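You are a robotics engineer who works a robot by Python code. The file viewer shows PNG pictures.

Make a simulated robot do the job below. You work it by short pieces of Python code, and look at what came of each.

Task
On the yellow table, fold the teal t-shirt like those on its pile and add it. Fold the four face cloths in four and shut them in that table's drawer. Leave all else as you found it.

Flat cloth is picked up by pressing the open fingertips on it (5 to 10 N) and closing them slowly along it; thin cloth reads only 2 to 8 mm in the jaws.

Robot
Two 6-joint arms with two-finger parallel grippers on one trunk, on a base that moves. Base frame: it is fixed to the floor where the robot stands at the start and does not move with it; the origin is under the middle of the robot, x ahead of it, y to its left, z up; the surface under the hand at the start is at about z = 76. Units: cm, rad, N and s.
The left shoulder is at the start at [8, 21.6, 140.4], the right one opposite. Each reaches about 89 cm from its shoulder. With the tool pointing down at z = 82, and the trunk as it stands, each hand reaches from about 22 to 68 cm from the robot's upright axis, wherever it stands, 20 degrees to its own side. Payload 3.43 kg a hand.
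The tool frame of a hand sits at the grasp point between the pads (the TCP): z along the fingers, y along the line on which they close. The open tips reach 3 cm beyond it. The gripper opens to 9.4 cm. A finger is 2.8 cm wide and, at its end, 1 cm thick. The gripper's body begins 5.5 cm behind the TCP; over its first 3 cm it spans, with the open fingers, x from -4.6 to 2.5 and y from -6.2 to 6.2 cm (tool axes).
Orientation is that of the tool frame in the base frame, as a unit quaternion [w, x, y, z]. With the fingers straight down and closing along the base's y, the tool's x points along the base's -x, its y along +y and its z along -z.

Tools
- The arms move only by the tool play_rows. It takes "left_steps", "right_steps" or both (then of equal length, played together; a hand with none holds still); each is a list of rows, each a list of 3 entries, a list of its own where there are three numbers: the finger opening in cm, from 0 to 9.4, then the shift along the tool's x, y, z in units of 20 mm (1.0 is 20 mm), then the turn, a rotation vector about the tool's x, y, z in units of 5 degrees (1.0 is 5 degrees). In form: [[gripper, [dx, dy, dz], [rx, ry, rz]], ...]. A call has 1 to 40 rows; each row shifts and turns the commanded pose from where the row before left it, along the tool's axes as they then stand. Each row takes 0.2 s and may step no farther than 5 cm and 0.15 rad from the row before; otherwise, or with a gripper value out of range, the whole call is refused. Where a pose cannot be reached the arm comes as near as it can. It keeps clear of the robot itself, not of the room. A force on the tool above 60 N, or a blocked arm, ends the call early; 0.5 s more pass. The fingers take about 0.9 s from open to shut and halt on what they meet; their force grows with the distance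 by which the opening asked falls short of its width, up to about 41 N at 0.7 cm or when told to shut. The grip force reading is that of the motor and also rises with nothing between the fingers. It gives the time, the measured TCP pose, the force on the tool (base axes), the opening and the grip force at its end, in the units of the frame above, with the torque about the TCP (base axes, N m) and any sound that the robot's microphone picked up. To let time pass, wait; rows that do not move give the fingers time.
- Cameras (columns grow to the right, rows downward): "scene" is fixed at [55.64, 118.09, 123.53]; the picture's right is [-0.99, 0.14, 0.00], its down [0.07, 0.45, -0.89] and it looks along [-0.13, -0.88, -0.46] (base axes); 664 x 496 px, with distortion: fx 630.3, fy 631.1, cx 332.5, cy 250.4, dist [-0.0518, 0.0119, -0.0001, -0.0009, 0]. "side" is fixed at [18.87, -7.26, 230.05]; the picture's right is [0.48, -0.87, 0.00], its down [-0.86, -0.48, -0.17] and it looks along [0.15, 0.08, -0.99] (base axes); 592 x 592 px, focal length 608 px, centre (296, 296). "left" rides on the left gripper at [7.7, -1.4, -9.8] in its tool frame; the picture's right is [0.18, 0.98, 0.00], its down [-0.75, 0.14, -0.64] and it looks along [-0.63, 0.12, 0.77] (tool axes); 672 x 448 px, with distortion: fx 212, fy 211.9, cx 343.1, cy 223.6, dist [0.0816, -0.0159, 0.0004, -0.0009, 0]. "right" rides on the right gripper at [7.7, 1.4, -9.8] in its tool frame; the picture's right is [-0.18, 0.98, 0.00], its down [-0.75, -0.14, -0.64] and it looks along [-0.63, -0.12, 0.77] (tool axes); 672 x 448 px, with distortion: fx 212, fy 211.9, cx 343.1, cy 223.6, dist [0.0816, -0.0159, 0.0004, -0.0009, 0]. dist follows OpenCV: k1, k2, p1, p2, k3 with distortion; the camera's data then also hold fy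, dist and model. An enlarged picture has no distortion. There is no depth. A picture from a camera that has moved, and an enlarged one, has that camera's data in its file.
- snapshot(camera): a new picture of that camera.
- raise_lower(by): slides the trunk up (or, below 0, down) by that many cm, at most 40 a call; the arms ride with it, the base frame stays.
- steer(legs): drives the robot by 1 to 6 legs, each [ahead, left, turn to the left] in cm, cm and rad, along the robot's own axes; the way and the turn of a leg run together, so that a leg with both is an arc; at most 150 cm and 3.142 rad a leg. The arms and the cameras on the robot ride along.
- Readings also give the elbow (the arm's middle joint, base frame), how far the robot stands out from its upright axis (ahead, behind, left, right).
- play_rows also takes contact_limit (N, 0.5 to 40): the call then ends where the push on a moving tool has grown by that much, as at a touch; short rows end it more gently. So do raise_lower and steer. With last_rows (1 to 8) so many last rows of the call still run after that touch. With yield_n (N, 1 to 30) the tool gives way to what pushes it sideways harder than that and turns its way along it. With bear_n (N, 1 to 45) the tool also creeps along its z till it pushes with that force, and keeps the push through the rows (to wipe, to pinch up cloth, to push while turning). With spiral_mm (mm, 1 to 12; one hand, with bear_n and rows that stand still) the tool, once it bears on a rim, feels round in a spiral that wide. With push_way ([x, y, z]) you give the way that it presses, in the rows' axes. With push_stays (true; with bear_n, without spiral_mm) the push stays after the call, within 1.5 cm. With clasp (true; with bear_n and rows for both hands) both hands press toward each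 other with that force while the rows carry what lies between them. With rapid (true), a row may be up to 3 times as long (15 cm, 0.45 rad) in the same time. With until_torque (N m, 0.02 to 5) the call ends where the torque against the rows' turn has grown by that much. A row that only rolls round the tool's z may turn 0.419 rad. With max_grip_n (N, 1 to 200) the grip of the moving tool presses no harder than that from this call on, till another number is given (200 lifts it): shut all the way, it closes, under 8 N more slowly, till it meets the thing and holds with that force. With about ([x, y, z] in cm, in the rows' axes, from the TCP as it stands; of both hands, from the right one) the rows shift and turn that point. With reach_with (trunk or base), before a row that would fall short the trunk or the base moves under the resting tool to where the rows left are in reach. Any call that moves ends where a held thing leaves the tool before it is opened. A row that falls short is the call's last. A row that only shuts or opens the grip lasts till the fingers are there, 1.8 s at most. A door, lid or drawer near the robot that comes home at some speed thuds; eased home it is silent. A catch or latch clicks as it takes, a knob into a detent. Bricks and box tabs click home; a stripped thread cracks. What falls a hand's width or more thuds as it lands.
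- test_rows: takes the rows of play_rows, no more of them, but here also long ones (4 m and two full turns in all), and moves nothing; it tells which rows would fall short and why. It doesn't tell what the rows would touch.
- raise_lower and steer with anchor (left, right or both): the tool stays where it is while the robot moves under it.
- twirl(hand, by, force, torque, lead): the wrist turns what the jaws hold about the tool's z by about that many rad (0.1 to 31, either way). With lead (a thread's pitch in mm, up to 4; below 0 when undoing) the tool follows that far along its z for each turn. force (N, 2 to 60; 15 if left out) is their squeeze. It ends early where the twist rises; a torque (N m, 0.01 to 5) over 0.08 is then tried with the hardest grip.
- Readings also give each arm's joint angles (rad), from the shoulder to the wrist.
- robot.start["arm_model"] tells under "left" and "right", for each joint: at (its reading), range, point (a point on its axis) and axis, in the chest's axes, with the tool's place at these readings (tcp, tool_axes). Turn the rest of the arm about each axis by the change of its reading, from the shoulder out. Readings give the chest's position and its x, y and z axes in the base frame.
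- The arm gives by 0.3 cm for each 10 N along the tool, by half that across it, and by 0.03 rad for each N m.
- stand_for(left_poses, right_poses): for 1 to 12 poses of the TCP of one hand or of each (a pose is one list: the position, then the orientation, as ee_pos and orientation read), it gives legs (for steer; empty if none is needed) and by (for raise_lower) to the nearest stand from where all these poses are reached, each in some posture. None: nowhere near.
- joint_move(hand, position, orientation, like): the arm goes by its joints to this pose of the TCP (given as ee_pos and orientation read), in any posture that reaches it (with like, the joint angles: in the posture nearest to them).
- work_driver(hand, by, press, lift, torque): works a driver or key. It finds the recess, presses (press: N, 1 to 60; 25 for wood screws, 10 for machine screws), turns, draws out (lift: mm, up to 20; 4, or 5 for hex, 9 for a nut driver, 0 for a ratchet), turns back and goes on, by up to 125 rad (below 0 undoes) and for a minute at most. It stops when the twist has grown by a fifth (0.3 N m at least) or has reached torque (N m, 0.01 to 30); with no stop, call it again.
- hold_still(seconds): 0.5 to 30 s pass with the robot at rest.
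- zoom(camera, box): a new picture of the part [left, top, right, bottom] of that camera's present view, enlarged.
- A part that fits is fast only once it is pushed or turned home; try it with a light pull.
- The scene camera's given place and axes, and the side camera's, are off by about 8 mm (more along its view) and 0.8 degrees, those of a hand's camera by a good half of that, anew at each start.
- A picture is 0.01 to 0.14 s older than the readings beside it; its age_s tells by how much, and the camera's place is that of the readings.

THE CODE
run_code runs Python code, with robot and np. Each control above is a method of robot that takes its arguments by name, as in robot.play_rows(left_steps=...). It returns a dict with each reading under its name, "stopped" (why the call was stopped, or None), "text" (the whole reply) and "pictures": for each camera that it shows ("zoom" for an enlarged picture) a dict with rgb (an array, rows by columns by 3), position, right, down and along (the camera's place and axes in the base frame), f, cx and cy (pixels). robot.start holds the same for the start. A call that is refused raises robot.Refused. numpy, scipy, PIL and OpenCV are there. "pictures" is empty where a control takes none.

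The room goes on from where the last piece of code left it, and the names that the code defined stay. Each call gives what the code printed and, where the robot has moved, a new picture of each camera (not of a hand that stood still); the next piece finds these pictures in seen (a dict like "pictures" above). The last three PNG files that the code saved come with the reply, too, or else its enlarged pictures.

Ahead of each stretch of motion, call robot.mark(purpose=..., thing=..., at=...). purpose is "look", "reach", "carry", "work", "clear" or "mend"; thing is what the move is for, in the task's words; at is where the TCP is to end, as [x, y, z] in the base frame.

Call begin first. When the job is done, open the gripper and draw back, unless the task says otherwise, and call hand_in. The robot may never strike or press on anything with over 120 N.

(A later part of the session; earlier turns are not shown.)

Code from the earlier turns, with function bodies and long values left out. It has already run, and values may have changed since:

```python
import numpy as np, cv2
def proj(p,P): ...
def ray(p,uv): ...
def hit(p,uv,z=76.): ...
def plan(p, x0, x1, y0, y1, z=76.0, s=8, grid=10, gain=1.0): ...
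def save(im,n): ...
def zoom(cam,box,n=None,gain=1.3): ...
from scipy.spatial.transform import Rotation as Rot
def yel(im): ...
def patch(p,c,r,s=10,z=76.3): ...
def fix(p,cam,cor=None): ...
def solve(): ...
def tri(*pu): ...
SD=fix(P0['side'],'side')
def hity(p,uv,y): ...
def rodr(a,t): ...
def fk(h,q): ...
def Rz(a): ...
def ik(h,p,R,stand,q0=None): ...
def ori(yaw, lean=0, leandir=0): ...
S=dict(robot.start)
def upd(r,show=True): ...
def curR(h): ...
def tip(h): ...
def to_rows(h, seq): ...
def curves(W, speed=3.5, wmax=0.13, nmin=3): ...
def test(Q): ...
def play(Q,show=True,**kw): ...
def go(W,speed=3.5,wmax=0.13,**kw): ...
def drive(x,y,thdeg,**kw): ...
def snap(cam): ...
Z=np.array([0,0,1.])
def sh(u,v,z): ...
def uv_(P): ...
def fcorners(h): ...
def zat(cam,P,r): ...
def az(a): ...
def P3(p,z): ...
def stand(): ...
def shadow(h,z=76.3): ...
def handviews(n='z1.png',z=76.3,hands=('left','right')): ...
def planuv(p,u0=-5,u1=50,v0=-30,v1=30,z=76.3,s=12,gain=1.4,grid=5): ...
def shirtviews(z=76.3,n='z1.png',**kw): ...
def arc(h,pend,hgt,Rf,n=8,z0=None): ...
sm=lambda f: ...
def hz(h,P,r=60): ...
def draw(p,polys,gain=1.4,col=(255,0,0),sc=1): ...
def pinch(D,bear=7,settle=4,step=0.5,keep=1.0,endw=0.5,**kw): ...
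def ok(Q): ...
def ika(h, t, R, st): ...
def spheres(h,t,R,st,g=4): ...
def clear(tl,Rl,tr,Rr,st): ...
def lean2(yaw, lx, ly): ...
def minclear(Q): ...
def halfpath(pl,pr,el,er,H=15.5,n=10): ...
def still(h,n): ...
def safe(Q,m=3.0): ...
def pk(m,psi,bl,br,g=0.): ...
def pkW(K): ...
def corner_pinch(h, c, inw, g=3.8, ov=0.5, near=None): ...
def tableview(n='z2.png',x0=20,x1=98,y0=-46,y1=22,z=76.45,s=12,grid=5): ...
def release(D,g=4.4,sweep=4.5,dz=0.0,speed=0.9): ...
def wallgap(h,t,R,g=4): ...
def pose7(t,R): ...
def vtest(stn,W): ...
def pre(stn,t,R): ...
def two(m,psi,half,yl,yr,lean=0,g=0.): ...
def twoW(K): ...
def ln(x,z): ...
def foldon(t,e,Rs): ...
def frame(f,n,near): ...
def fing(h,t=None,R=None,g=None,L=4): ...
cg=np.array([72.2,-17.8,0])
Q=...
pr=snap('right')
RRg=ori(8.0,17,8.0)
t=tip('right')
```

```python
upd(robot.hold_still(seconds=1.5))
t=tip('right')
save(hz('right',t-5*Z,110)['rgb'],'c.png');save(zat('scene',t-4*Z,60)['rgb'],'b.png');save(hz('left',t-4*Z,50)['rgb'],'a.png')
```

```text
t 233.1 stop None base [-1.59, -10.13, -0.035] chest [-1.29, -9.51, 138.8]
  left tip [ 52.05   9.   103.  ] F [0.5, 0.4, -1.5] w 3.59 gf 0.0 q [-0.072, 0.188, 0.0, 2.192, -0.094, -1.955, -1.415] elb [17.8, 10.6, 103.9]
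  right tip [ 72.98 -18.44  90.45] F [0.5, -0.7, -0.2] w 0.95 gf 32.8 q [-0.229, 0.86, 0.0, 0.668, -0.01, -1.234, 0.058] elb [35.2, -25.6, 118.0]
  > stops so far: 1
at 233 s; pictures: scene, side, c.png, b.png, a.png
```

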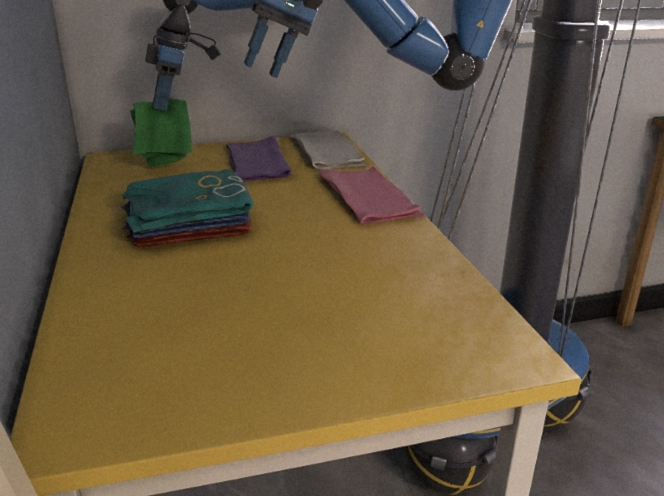

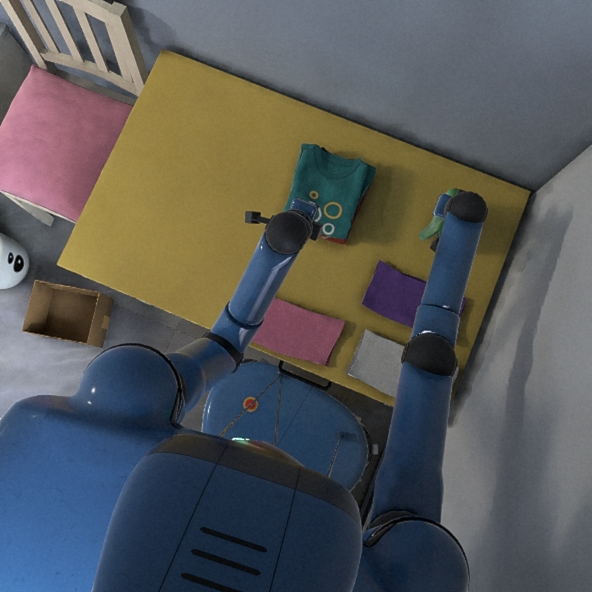

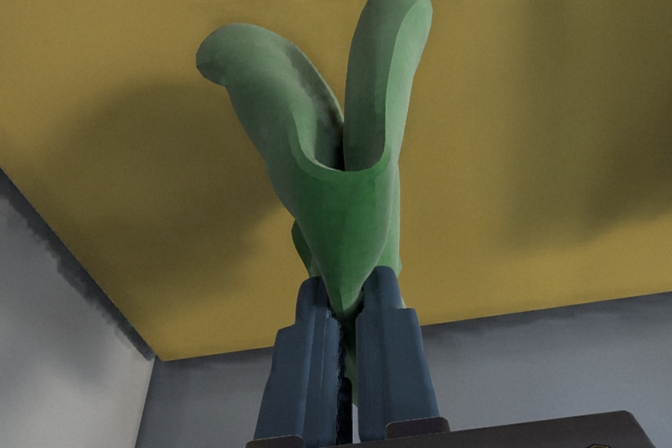

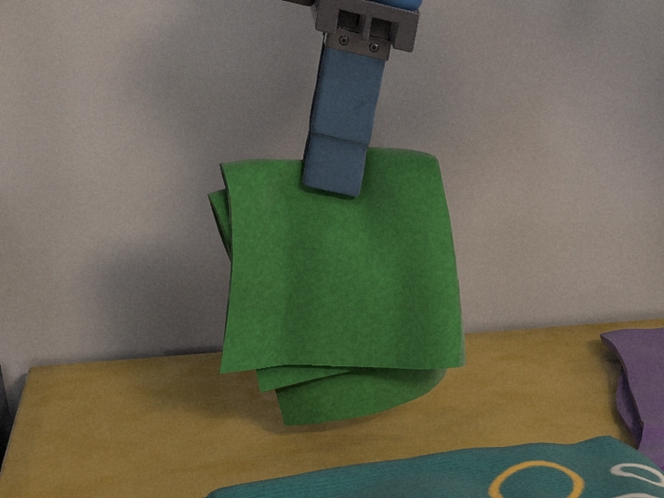

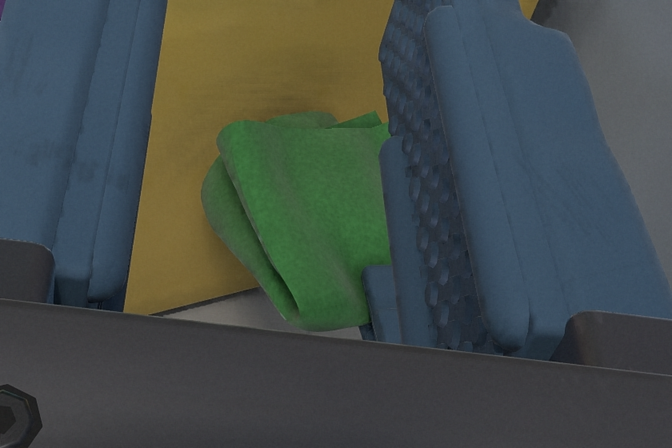

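```python
t=tip('right')
pc=zat('scene',t-4*Z,60);pl=hz('left',t-4*Z,50);pr=hz('right',t-5*Z,110)
print('tip',t)
print('second',tri((pc,(260,391)),(pl,(378,111))))
print('third',tri((pc,(284,424)),(pl,(333,117))))
print('left near bottom',tri((pc,(464,366)),(pl,(228,125))))
def onplane(p,uv,P0,n):
    a=hit(p,uv,70.);b=hit(p,uv,90.);s=((P0-a)@n)/((b-a)@n);return a+s*(b-a)
for nm,uv,off in(('outer far bottom',(220,372),1.5),('outer far top',(221,165),0),('inner far top',(209,196),0),('near top',(438,157),0)):
    print(nm,onplane(pc,uv,t+az(98)*off,az(98)).round(1))
save(draw(pr,[[t,t+az(8)*6-10*Z]]),'c.png')
save(hz('right',t+az(8)*5-5*Z,38)['rgb'],'a.png')
```

```text
tip [ 72.98339709 -18.44385223  90.44716565]
second (array([ 77.6897539 , -15.72855911,  80.30727064]), [0.4105051653311974, 0.4105051653311872])
third (array([ 77.17536632, -18.6492702 ,  77.42596721]), [0.4387291829032917, 0.43872918290327106])
left near bottom (array([ 66.96185872, -14.66155584,  81.48992231]), [0.44136045128099904, 0.441360451281016])
outer far bottom [ 79.4 -16.   81. ]
outer far top [ 78.1 -17.7  91.5]
inner far top [ 78.9 -17.6  90. ]
near top [ 67.2 -19.3  91.2]
at 233 s; pictures: c.png, a.png
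```

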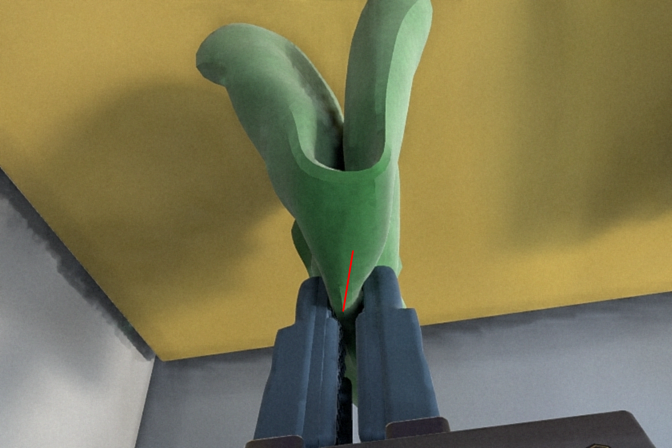

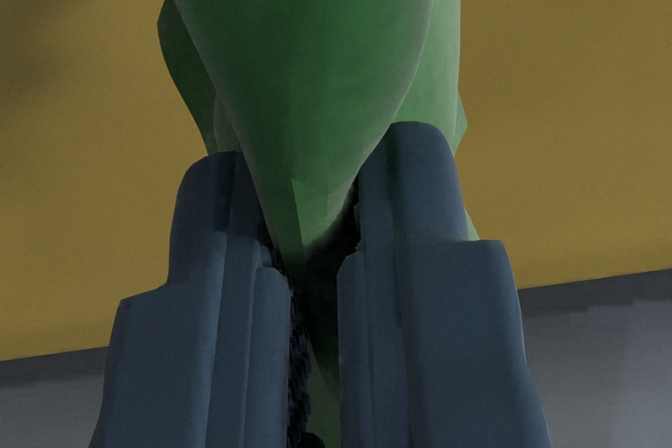

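```python
cg=np.array([67.3,-18.8,0]);u=az(98)
def RL_(side): return Rot.from_rotvec(az(8)*np.radians(side)).as_matrix()@ori(8,17,8)
print(RL_(15)[:,2])
robot.mark(purpose='mend',thing='green face cloth',at=(P3(cg,77.5)-3*RL_(0)[:,2]).tolist())
upd(robot.raise_lower(by=-16,anchor='right'))
W=[(P3(cg-3.0*u+1.0*az(8),90.0),RL_(0),0.),(P3(cg-3.5*u,87.8),RL_(0),0.),(P3(cg-0.5*u,86.5),RL_(6),0.),(P3(cg+2.5*u,85.6),RL_(15),0.),(P3(cg+2.2*u,84.0),RL_(15),0.)]
Q=curves({'right':W},speed=1.8);print(minclear(Q));play(safe(Q))
t=tip('right')
save(hz('right',t-5*Z,130)['rgb'],'c.png');save(zat('scene',t-4*Z,60)['rgb'],'b.png');tableview('a.png',50,98,-44,6,76.7,14)
```

```text
[ 0.25507965  0.28579141 -0.92371946]
t 236.0 stop None base [-1.59, -10.13, -0.035] chest [-1.29, -9.5, 122.86]
  left tip [52.03  9.06 87.04] F [0.6, 0.0, 1.5] w 3.59 gf 0.1 q [-0.072, 0.187, 0.0, 2.194, -0.093, -1.953, -1.417] elb [17.7, 10.7, 88.0]
  right tip [ 72.99 -18.44  90.56] F [0.0, -1.0, 0.8] w 0.95 gf 32.3 q [-0.229, 0.913, 0.0, 1.075, -0.009, -1.693, 0.052] elb [36.3, -25.4, 103.6]
  > stops so far: 1
[22.8 23.1 23.5 23.8 23.9 23.6 22.3 21.2 20.8 20.9 21.2]
t 238.8 stop None base [-1.59, -10.13, -0.035] chest [-1.31, -9.5, 122.87]
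  left tip [52.05  9.03 86.99] F [0.8, -0.1, 1.9] w 3.59 gf 0.1 q [-0.072, 0.187, 0.0, 2.192, -0.093, -1.951, -1.415] elb [17.7, 10.7, 88.0]
  right tip [ 67.   -16.6   83.87] F [2.1, -0.6, 0.0] w 0.92 gf 32.7 q [-0.182, 0.654, 0.0, 1.326, 0.246, -1.665, 0.11] elb [30.6, -27.7, 96.4]
  > right joints allow a turn about the tool's z of: [2.793, -2.967]
  > stops so far: 1
at 239 s; pictures: scene, right, left, side, c.png, b.png, a.png
```

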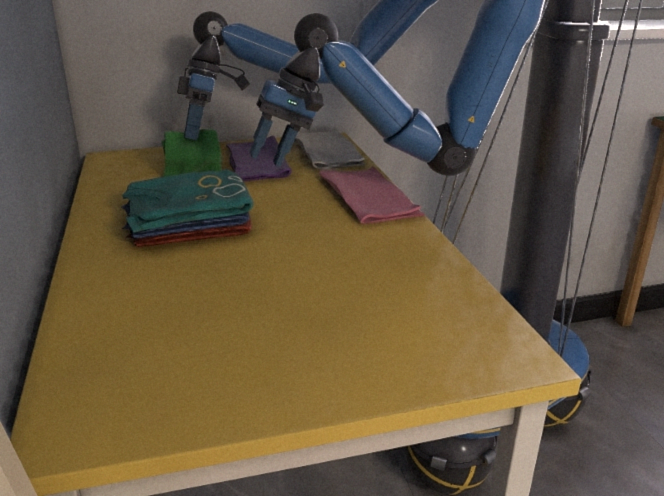

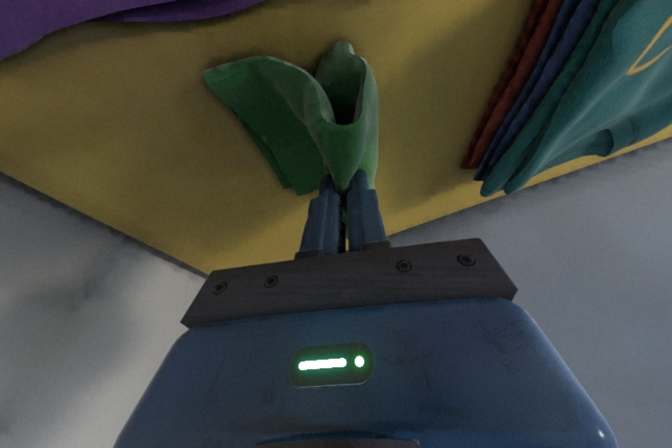

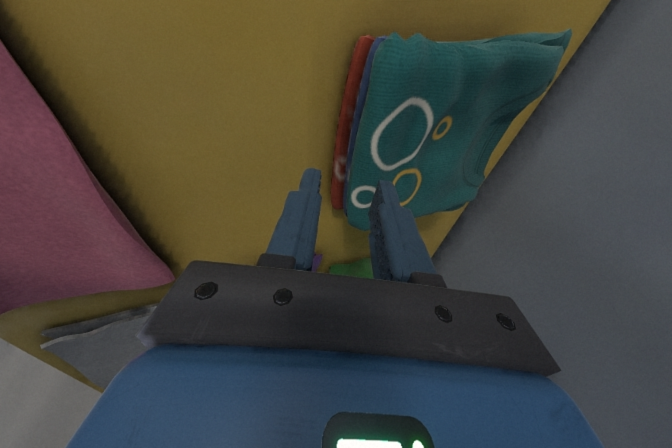

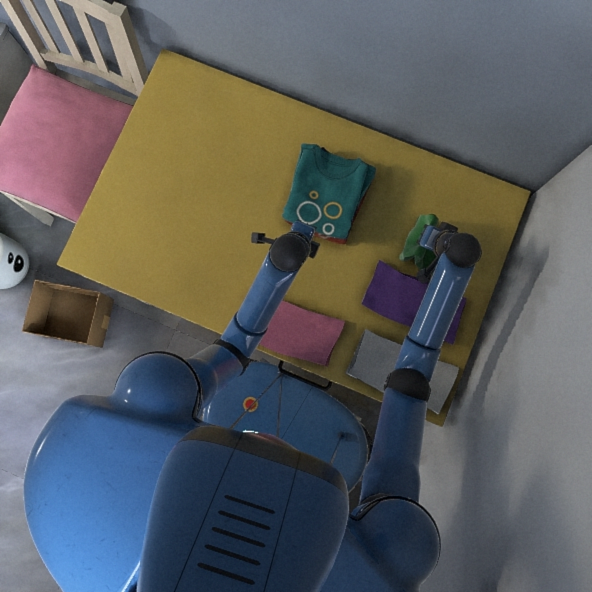

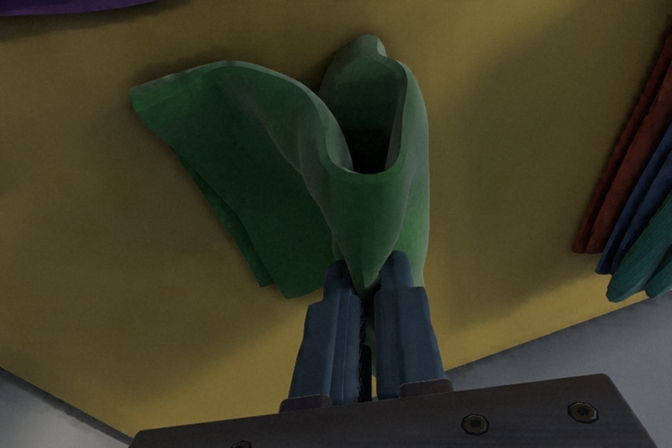

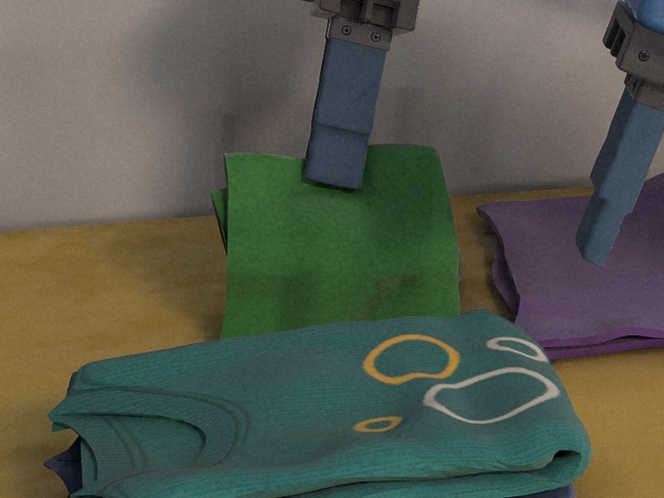

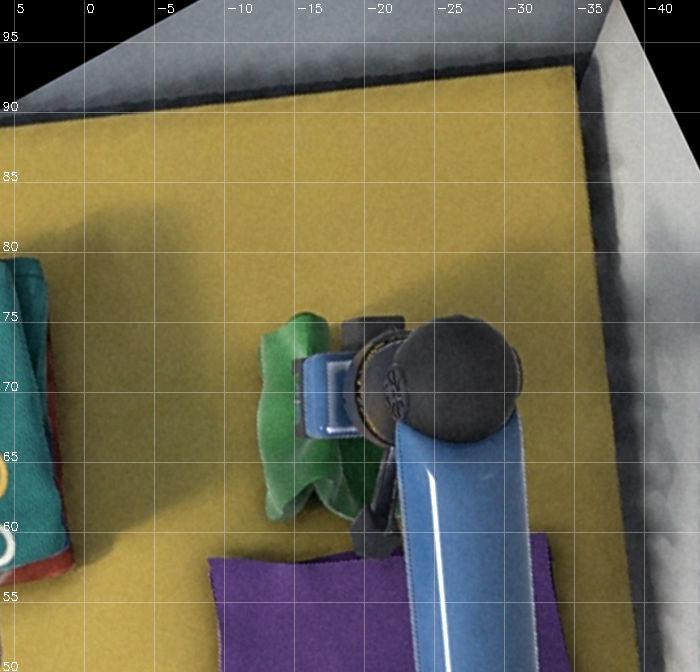

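```python
t=tip('right');pr=hz('right',t-5*Z,130)
for nm,uv,z in(('outer far',(288,298),76.9),('inner far',(262,286),76.4),('near',(132,92),77.0),('left near',(365,38),77)): print(nm,hit(pr,uv,z).round(2))
p2=hz('right',np.array([70,-22,76.5]),45);save(p2['rgb'],'c.png')
save(hz('right',np.array([62,-16,78]),60)['rgb'],'b.png')
save(zat('side',np.array([67,-16,79]),32)['rgb'],'a.png')
```

```text
outer far [ 73.53 -19.75  76.9 ]
inner far [ 72.48 -21.05  76.4 ]
near [ 61.39 -22.87  77.  ]
left near [ 60.94 -14.04  77.  ]
at 242 s; pictures: c.png, b.png, a.png
```

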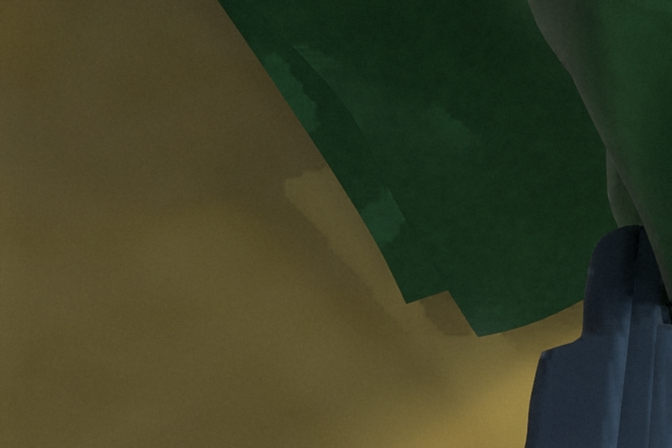

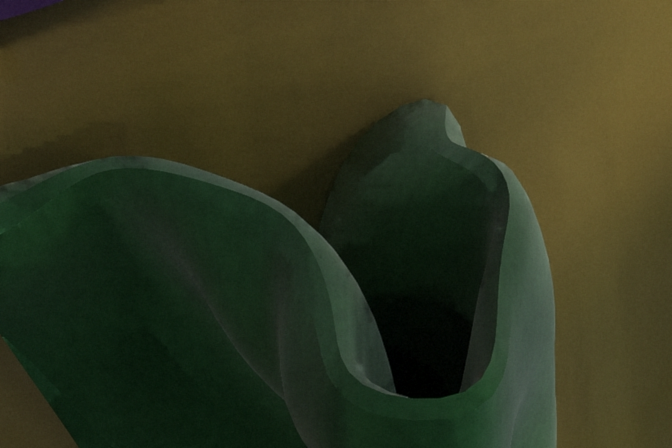

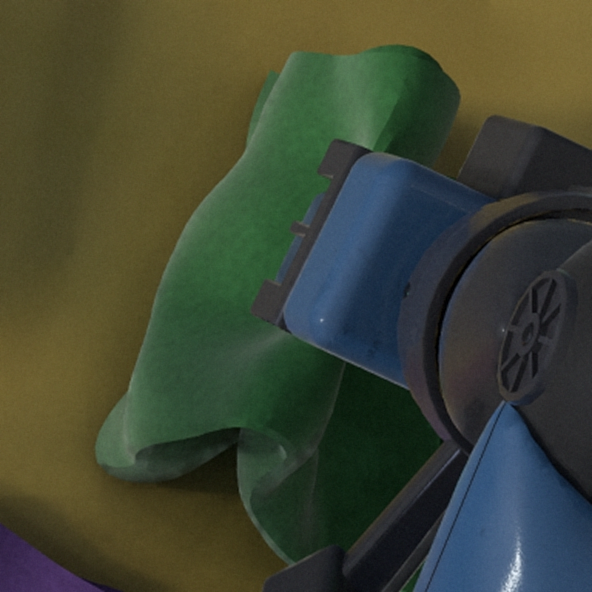

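```python
sc=snap('scene');sd=snap('side')
print('leg foot',hit(sc,(624,323),0.))
save(plan(sd,-110,40,-80,70,z=0,s=5,grid=10,gain=1.3),'a.png')
save(fix(robot.zoom(camera='scene',box=[400,100,664,400])['pictures']['zoom'],'scene')['rgb'],'b.png')
p0=robot.start['pictures'];save(plan(fix(p0['side'],'side'),-110,40,-80,70,z=0,s=5,grid=10,gain=1.3),'c.png')
print(robot.start['stands out'])
```

```text
leg foot [-74.27667956 -49.64112474   0.        ]
[58.0, 33.0, 44.0, 31.0]
at 244 s; pictures: a.png, b.png, c.png
```

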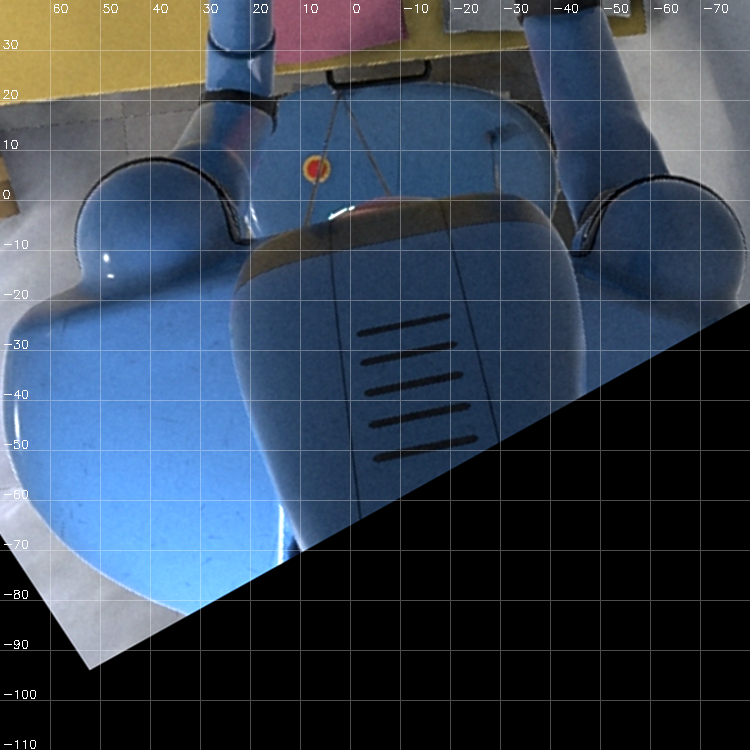

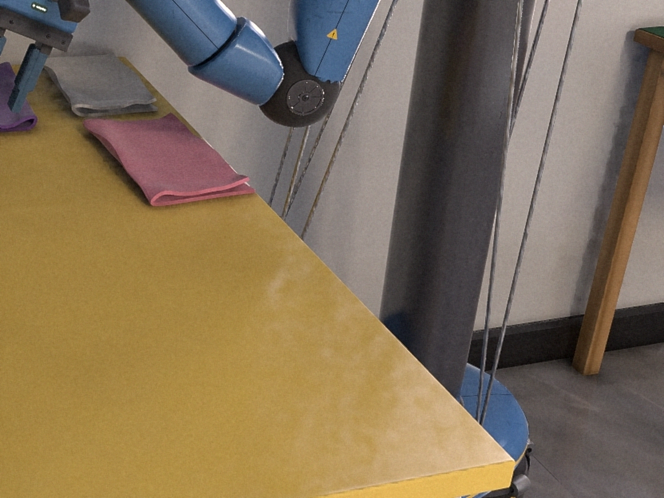

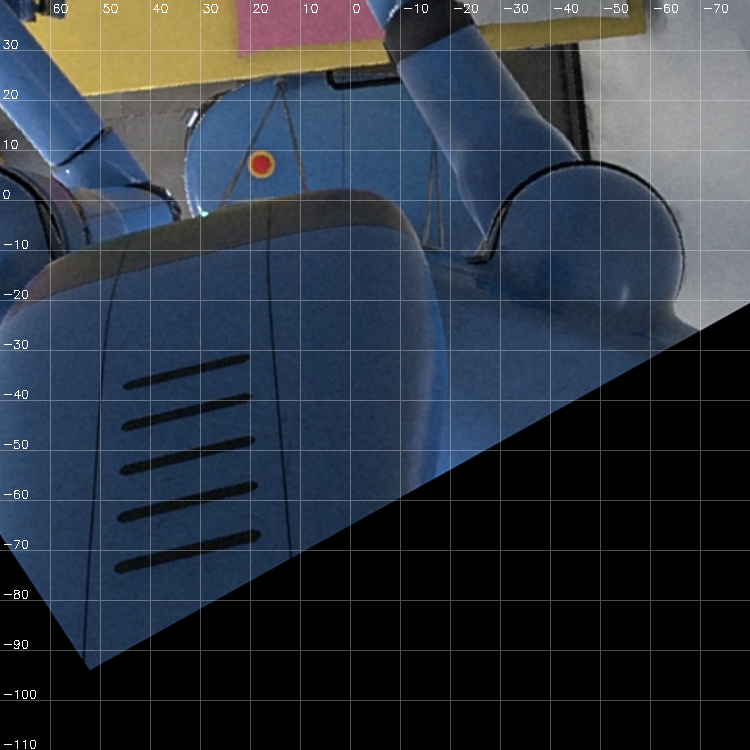

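```python
robot.mark(purpose='carry',thing='green face cloth',at=[44,-8,98])
upd(robot.raise_lower(by=12),show=False)
stn=(-24,-10.9,6.15)
hb=np.array([22.1,-5.0,68.0]);bk=az(186.15)
for l0,l1,d in((28,28,18),(28,12,18),(28,12,21),(28,5,22)):
    print(l0,l1,d,vtest(stn,{'left':[(hb+12*Z+6*bk,ori(-83.85,l0,6.15)),(hb,ori(-83.85,l0,6.15)),(hb+d/2*bk,ori(-83.85,(l0+l1)/2,6.15)),(hb+d*bk,ori(-83.85,l1,6.15))]}))
drive(*stn)
t=tip('right');save(zat('scene',t-4*Z,60)['rgb'],'b.png')
pl=snap('left');save(plan(pl,0,45,-35,30,z=69,s=12,grid=5,gain=1.6),'a.png')
```

```text
28 28 18 left hand would fall short: row 4 (row 4: the arm would meet the robot's body; short by 1.3 cm and 0.0 rad; no clear posture reaches the last pose from here; it does with the base -7.1 cm ahead and 7.1 to the left; it does with the tool turned by [0.0, 0.262, 
28 12 18 every row is in reach
28 12 21 every row is in reach
28 5 22 every row is in reach
t 248.6 stop None base [-23.34, -10.45, 0.111] chest [-23.58, -10.29, 134.8]
  left tip [26.63 15.6  99.03] F [0.7, 1.1, -0.1] w 3.59 gf 0.0 q [-0.073, 0.188, 0.0, 2.192, -0.094, -1.953, -1.415] elb [-7.5, 12.4, 99.9]
  right tip [45.04 -7.66 95.97] F [0.8, -1.1, -0.4] w 0.92 gf 31.7 q [-0.18, 0.653, 0.0, 1.332, 0.246, -1.669, 0.112] elb [10.7, -23.8, 108.3]
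  > stops so far: 1
at 249 s; pictures: scene, right, left, side, b.png, a.png
```

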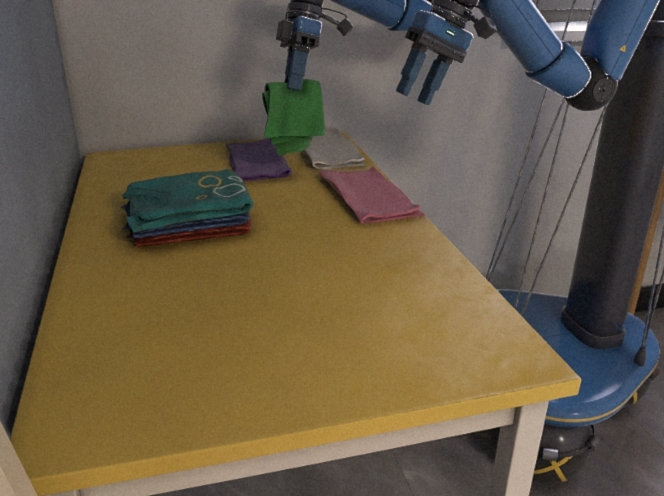

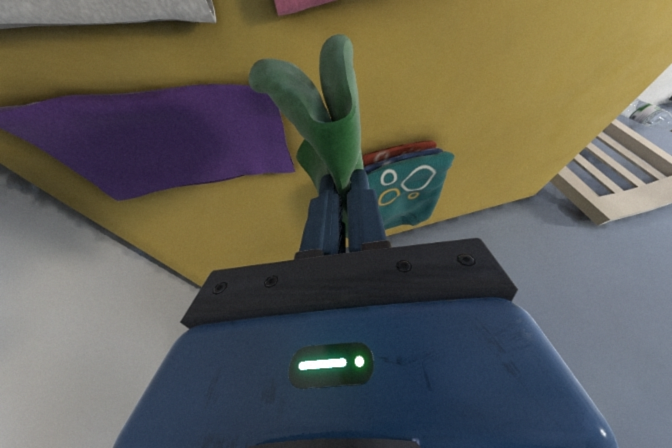

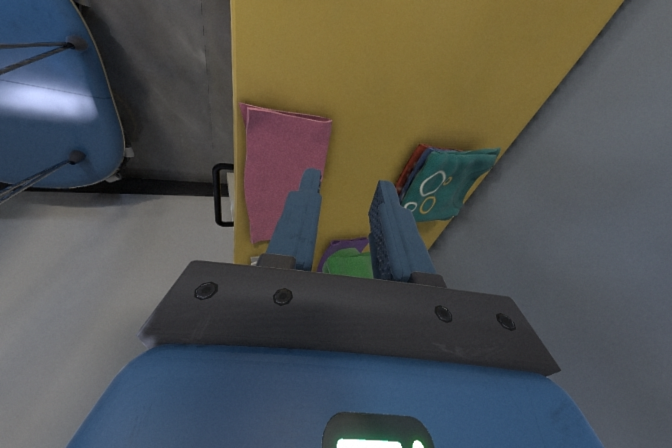

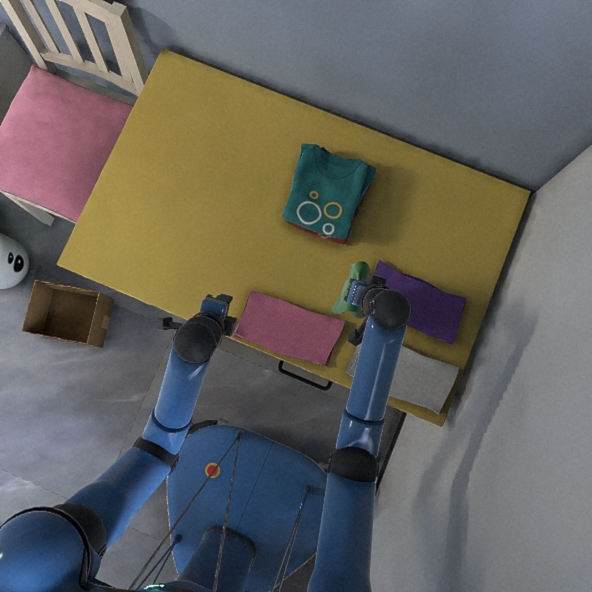

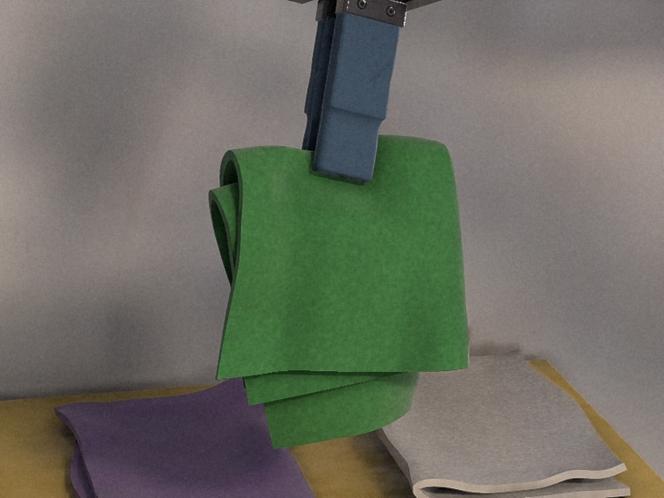

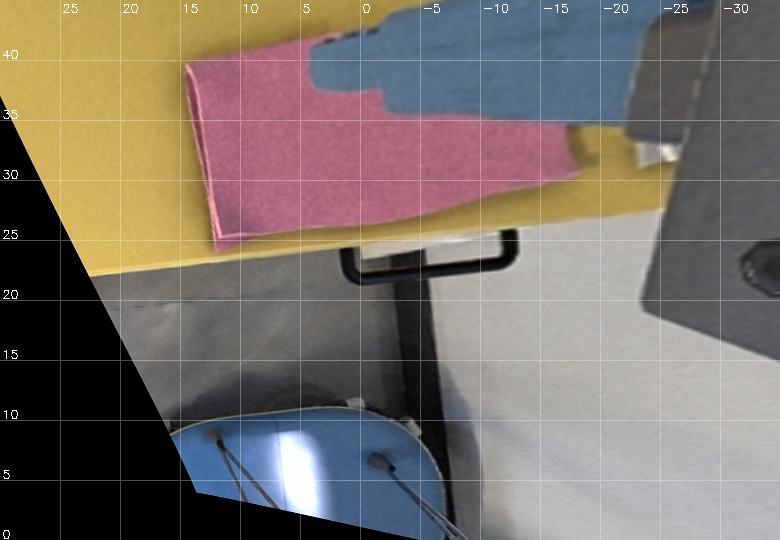

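```python
Hl=hz('left',np.array([22.5,-6,69]),45);Hs=zat('side',np.array([22.5,-6,69]),40)
save(Hl['rgb'],'a.png');save(np.clip(Hs['rgb']*1.6,0,255).astype(np.uint8),'b.png')
```

```text
at 249 s; pictures: a.png, b.png
```

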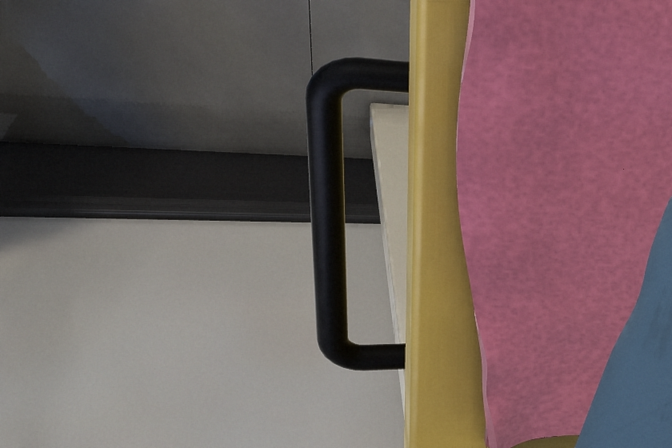

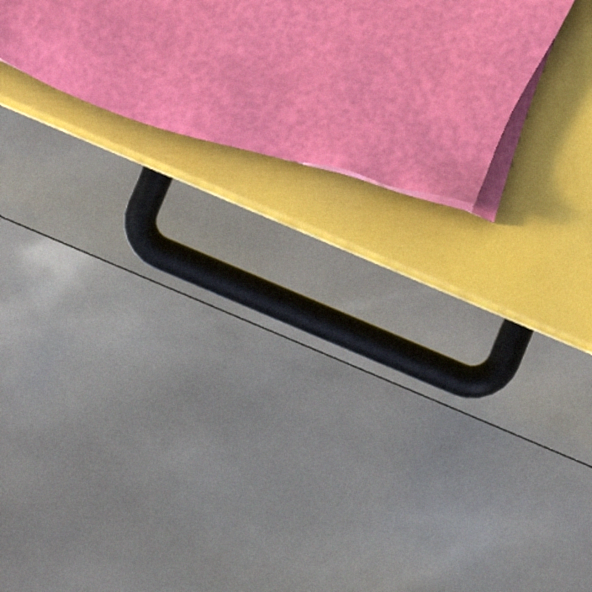

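```python
a,ra=tri((Hl,(324,73)),(Hs,(129,241)));b,rb=tri((Hl,(333,357)),(Hs,(491,391)));print(a,ra,b,rb,np.linalg.norm(a-b),np.degrees(np.arctan2(*(a-b)[[1,0]])))
print('edge side',hit(Hs,(0,104),76),hit(Hs,(592,354),76),'edge left',hit(Hl,(415,0),76),hit(Hl,(411,447),76))
print('bar dia',np.linalg.norm(hit(Hl,(312,200),a[2])-hit(Hl,(345,200),a[2])))
fw=az(6.15);lf=az(96.15);E0=np.array([28.6,-41.7,0])
def tf(P): P=np.array(P,float);return np.array([(P-E0)@fw,(P-E0)@lf,P[2]]).round(2)
def ft(a,b,z): return E0+a*fw+b*lf+z*Z
print(tf(a),tf(b),tf(hit(Hs,(0,104),76)),tf(hit(Hs,(592,354),76)),tf(hit(Hl,(415,0),76)),tf(hit(Hl,(411,447),76)))
print('base',tf([*S['robot x, y, heading'][:2],0]))
```

```text
[21.58818285  0.44448854 68.53606898] [0.2282147029930816, 0.22821470299307778] [ 23.16046611 -13.33256202  68.16344215] [0.18851784111615363, 0.188517841116159] 13.871483252400829 96.51061910954847
edge side [23.15818252  6.1663473  76.        ] [ 25.50442664 -15.44874089  76.        ] edge left [23.34508938  7.10915269 76.        ] [ 25.56068047 -11.25040014  76.        ]
bar dia 1.1309173827773655
[-2.46 42.65 68.54] [-2.37 28.79 68.16] [-0.28 48.17 76.  ] [-0.27 26.43 76.  ] [ 0.   49.09 76.  ] [ 0.24 30.6  76.  ]
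base [-48.29  36.63   0.  ]
at 249 s; pictures: none, as the robot has not moved
```

```python
bar=ft(-2.45,37.0,68.35);Rh=ori(-83.75,38,6.25);fh=Rh[:,2];th_=bar+1.9*fh
robot.mark(purpose='reach',thing='drawer',at=(th_-3*fh).tolist())
Q=curves({'left':[(ft(-7.5,45,85),ori(-83.75,32,6.25),3.6),(th_-9*fh,Rh,3.6),(th_-4.6*fh,Rh,3.6)]},speed=3.6)
print(minclear(Q));play(safe(Q))
pl=hz('left',bar,80)
bb=[ft(-2.45,42.65,68.35),ft(-2.45,28.8,68.35)]
save(draw(pl,[bb]+fing('left',th_,Rh),gain=1.5),'a.png')
```

```text
[20.8 20.5 20.5 20.7 20.  19.  17.5 16.1 14.6 13.8 14.2 15.6 16.6 17.1]
t 252.4 stop None base [-23.3, -10.45, 0.111] chest [-23.45, -10.28, 134.8]
  left tip [20.64 -5.33 70.48] F [0.3, 1.5, 0.7] w 3.59 gf 0.1 q [-0.773, -0.099, 0.0, 1.491, -0.553, -0.96, -0.572] elb [-17.8, 12.0, 98.4]
  right tip [45.15 -7.65 95.92] F [1.1, -1.3, -0.1] w 0.92 gf 32.4 q [-0.18, 0.653, 0.0, 1.33, 0.246, -1.669, 0.112] elb [10.7, -23.8, 108.3]
  > left joints allow a turn about the tool's z of: [2.443, -3.491]
  > stops so far: 1
at 252 s; pictures: scene, left, side, a.png
```

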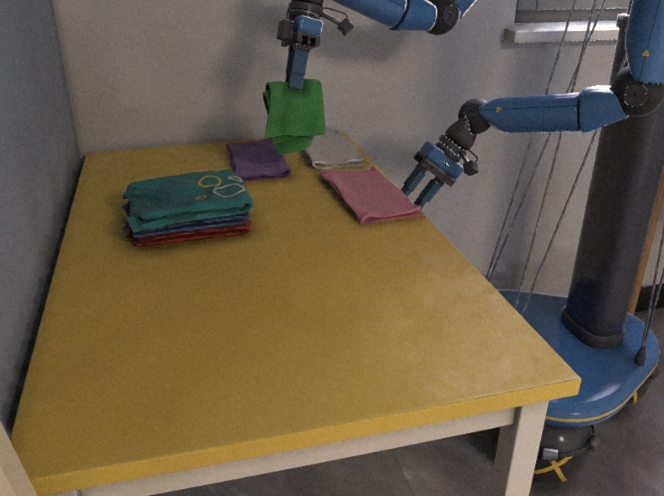

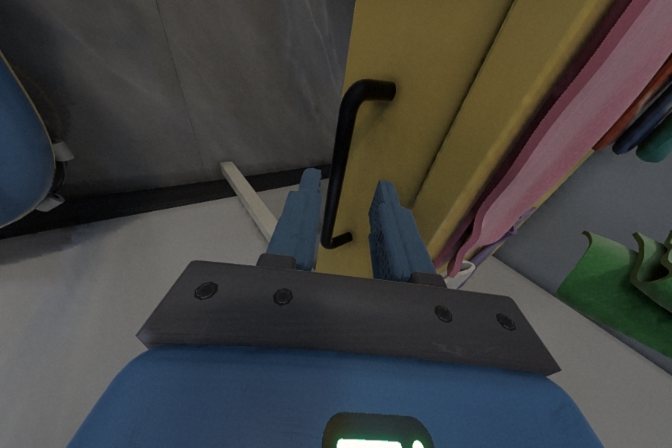

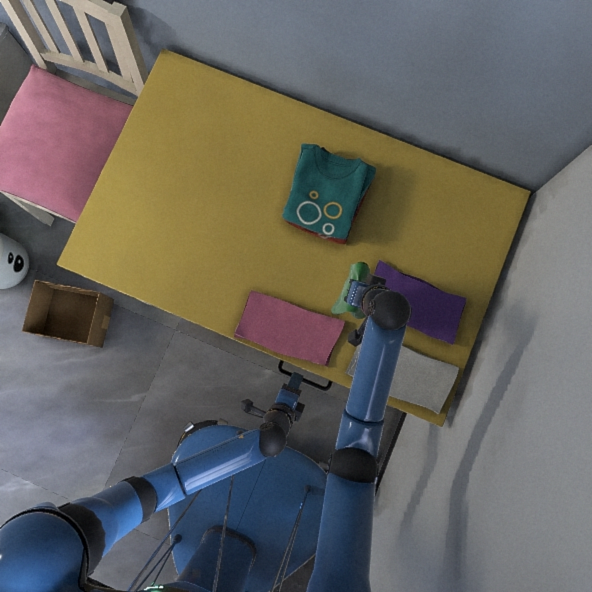

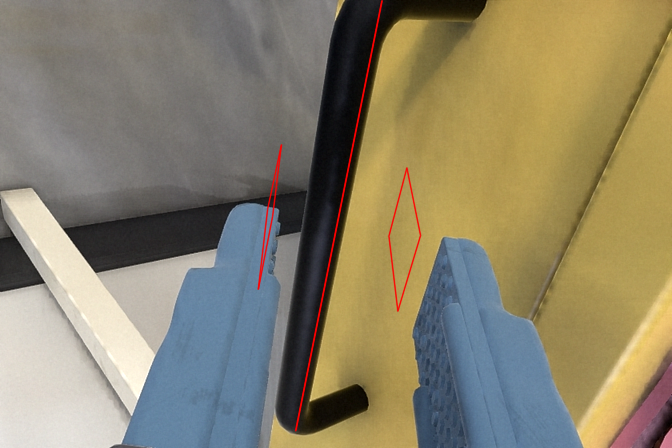

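```python
ps=snap('left')
a,ra=tri((ps,(352,88)),(Hs,(129,241)));b,rb=tri((pl,(290,424)),(Hs,(491,391)));print(tf(a),ra,tf(b),rb)
print(tf(tri((ps,(352,88)),(Hl,(324,73)))[0]))
print('post ends',tf(onplane(ps,(391,91),ft(0,42.65,0),lf)),tf(onplane(pl,(361,398),ft(0,28.8,0),lf)))
# bar centreline on the plane b=37
for uv in((341,115),(326,200),(312,290)): print('bar',tf(onplane(pl,uv,ft(-2.45,0,0),fw)))
for uv in((354,5),(345,70),(320,250)): print('front bottom',tf(onplane(ps,uv,ft(1.5,0,0),fw)))
for uv in((514,2),(460,105),(412,208)): print('front top',tf(onplane(ps,uv,ft(1.5,0,0),fw)))
```

```text
[-2.69 42.6  68.07] [0.08006943858464671, 0.08006943858464584] [-2.51 28.81 68.04] [0.04967406406033565, 0.04967406406033445]
[-2.25 42.33 67.64]
post ends [4.000e-02 4.265e+01 6.869e+01] [ 0.78 28.8  68.16]
bar [-2.45 39.63 67.73]
bar [-2.45 37.36 67.75]
bar [-2.45 34.49 67.86]
front bottom [ 1.5  46.29 61.93]
front bottom [ 1.5  42.64 62.  ]
front bottom [ 1.5  20.87 62.67]
front top [ 1.5  46.84 72.78]
front top [ 1.5  42.91 72.67]
front top [ 1.5  35.77 72.88]
at 252 s; pictures: none, as the robot has not moved
```

```python
bar=ft(-2.6,37.0,68.0);th_=bar+1.6*fh
robot.mark(purpose='reach',thing='drawer',at=(th_-3*fh).tolist())
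Q=curves({'left':[(th_-2.6*fh,Rh,2.5),(th_,Rh,2.5)]},speed=1.5);Q['left']+=[(th_,Rh,0.)]*2
play(safe(Q))
save(np.clip(hz('left',bar,80)['rgb']*1.5,0,255).astype(np.uint8),'a.png')
assert 0.7<S['left_gripper_width']<1.4
bk=-az(6.25)
robot.mark(purpose='work',thing='drawer',at=(th_-3*fh+20*bk).tolist())
t0=tip('left')
r=play({'left':[(t0+bk*d,Rh,0.) for d in(0.4,0.9,1.4,1.9,2.4,2.9)]},contact_limit=40)
```

```text
t 254.5 stop None base [-23.31, -10.45, 0.111] chest [-23.45, -10.3, 134.8]
  left tip [22.85 -5.08 66.61] F [-1.5, -1.2, 1.4] w 1.17 gf 41.2 q [-0.724, -0.012, 0.0, 1.269, -0.588, -0.826, -0.529] elb [-15.2, 10.1, 98.5]
  right tip [45.15 -7.67 95.92] F [1.1, -1.3, -0.1] w 0.92 gf 32.6 q [-0.18, 0.653, 0.0, 1.33, 0.246, -1.67, 0.112] elb [10.7, -23.8, 108.3]
  > left joints allow a turn about the tool's z of: [2.443, -3.491]
  > stops so far: 1
t 256.1 stop None base [-23.31, -10.45, 0.111] chest [-23.28, -10.23, 134.8]
  left tip [20.64 -5.33 66.62] F [12.7, 4.3, -0.4] w 1.17 gf 40.7 q [-0.78, -0.063, 0.0, 1.321, -0.625, -0.848, -0.461] elb [-16.7, 11.1, 98.4]
  right tip [45.26 -7.62 95.83] F [0.9, -1.1, 0.3] w 0.92 gf 31.9 q [-0.18, 0.653, 0.0, 1.33, 0.246, -1.669, 0.112] elb [10.7, -23.8, 108.3]
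  > left joints allow a turn about the tool's z of: [2.443, -3.491]
  > stops so far: 1
at 256 s; pictures: scene, left, side, a.png
```

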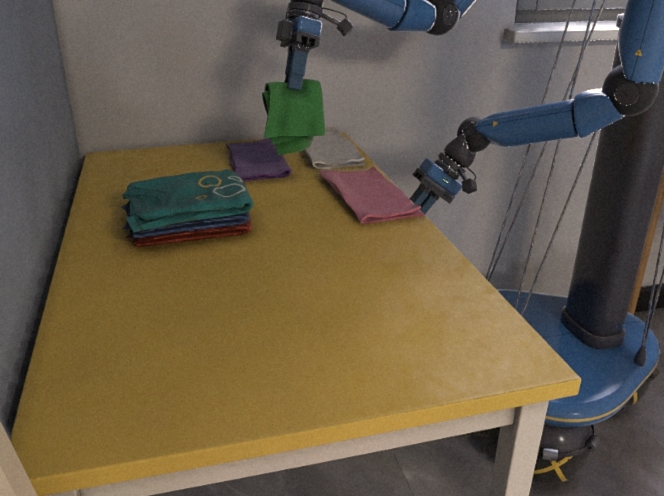

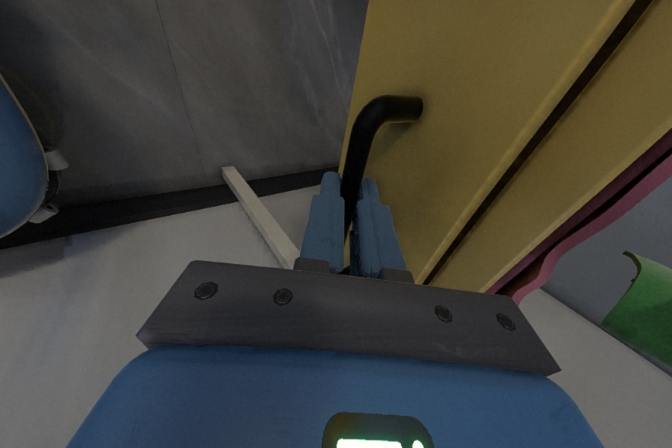

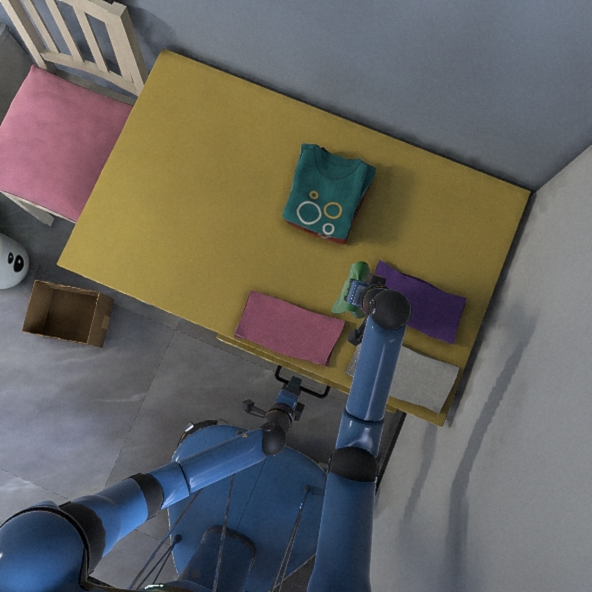

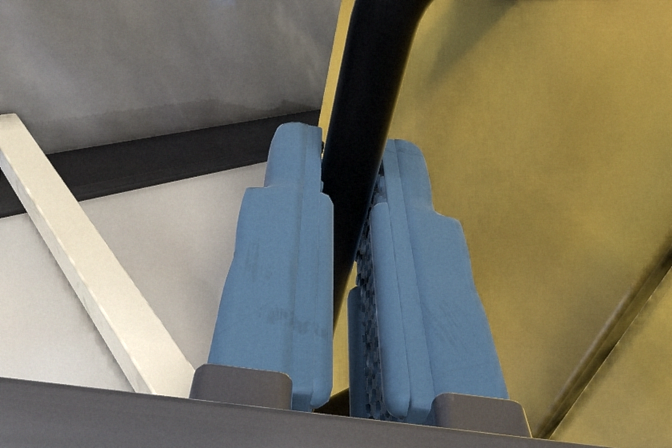

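```python
b0=tip('left')-1.6*curR('left')[:,2]
W=[]
for d,l in((4,34),(9,26),(14,17),(18.8,10)):
    R=ori(-83.75,l,6.25);W.append((b0+bk*d+1.6*R[:,2],R,0.))
Q=curves({'left':W},speed=1.4);print(minclear(Q));play(safe(Q))
def dview(n,z=63.5,a0=-26,a1=22,b0=0,b1=72,s=12,cam=None,gain=1.5):
    p=cam or fix(robot.zoom(camera='side',box=[170,250,470,550])['pictures']['zoom'],'side')
    A,B=np.meshgrid(np.arange(a1,a0,-1/s),np.arange(b1,b0,-1/s),indexing='ij')
    P=E0+A[...,None]*fw+B[...,None]*lf+z*Z
    uv=np.array(proj(p,P.reshape(-1,3))).reshape(*A.shape,2).astype(np.float32)
    im=np.clip(cv2.remap(p['rgb'],uv[...,0],uv[...,1],cv2.INTER_CUBIC)*gain,0,255).astype(np.uint8)
    o=im.copy()
    for a in range(int(np.ceil(a0/5))*5,int(a1),5): y=int((a1-a)*s);cv2.line(o,(0,y),(o.shape[1],y),(255,255,255),1)
    for b in range(int(np.ceil(b0/5))*5,int(b1),5): x=int((b1-b)*s);cv2.line(o,(x,0),(x,o.shape[0]),(255,255,255),1)
    im=cv2.addWeighted(im,0.8,o,0.2,0)
    for a in range(int(np.ceil(a0/5))*5,int(a1),5): cv2.putText(im,str(a),(2,int((a1-a)*s)-2),0,0.4,(255,255,255),1)
    for b in range(int(np.ceil(b0/5))*5,int(b1),5): cv2.putText(im,str(b),(int((b1-b)*s)+2,12),0,0.4,(255,255,255),1)
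    if n: save(im,n)
    return im
import cv2
save(zat('scene',ft(-10,40,70),80)['rgb'],'b.png')
print(np.shape(proj(SD,np.zeros((5,3)))))
dview('a.png')
```

```text
[20.  19.9 19.8 19.7 19.5 19.3 19.2 19.1 18.9 18.9 18.8 18.8 18.9 19.1
 19.2 19.2]
t 259.7 stop None base [-23.3, -10.45, 0.111] chest [-23.32, -10.24, 134.8]
  left tip [ 1.23 -7.45 66.59] F [11.8, 1.5, 0.9] w 1.17 gf 41.3 q [-1.044, -0.271, 0.0, 1.665, -0.168, -1.295, -0.483] elb [-21.4, 16.9, 98.9]
  right tip [45.23 -7.63 95.84] F [0.8, -1.2, 0.3] w 0.92 gf 31.7 q [-0.18, 0.653, 0.0, 1.33, 0.246, -1.669, 0.112] elb [10.7, -23.8, 108.3]
  > left joints allow a turn about the tool's z of: [2.443, -3.491]
  > stops so far: 1
(5, 2)
at 260 s; pictures: scene, left, side, b.png, a.png
```

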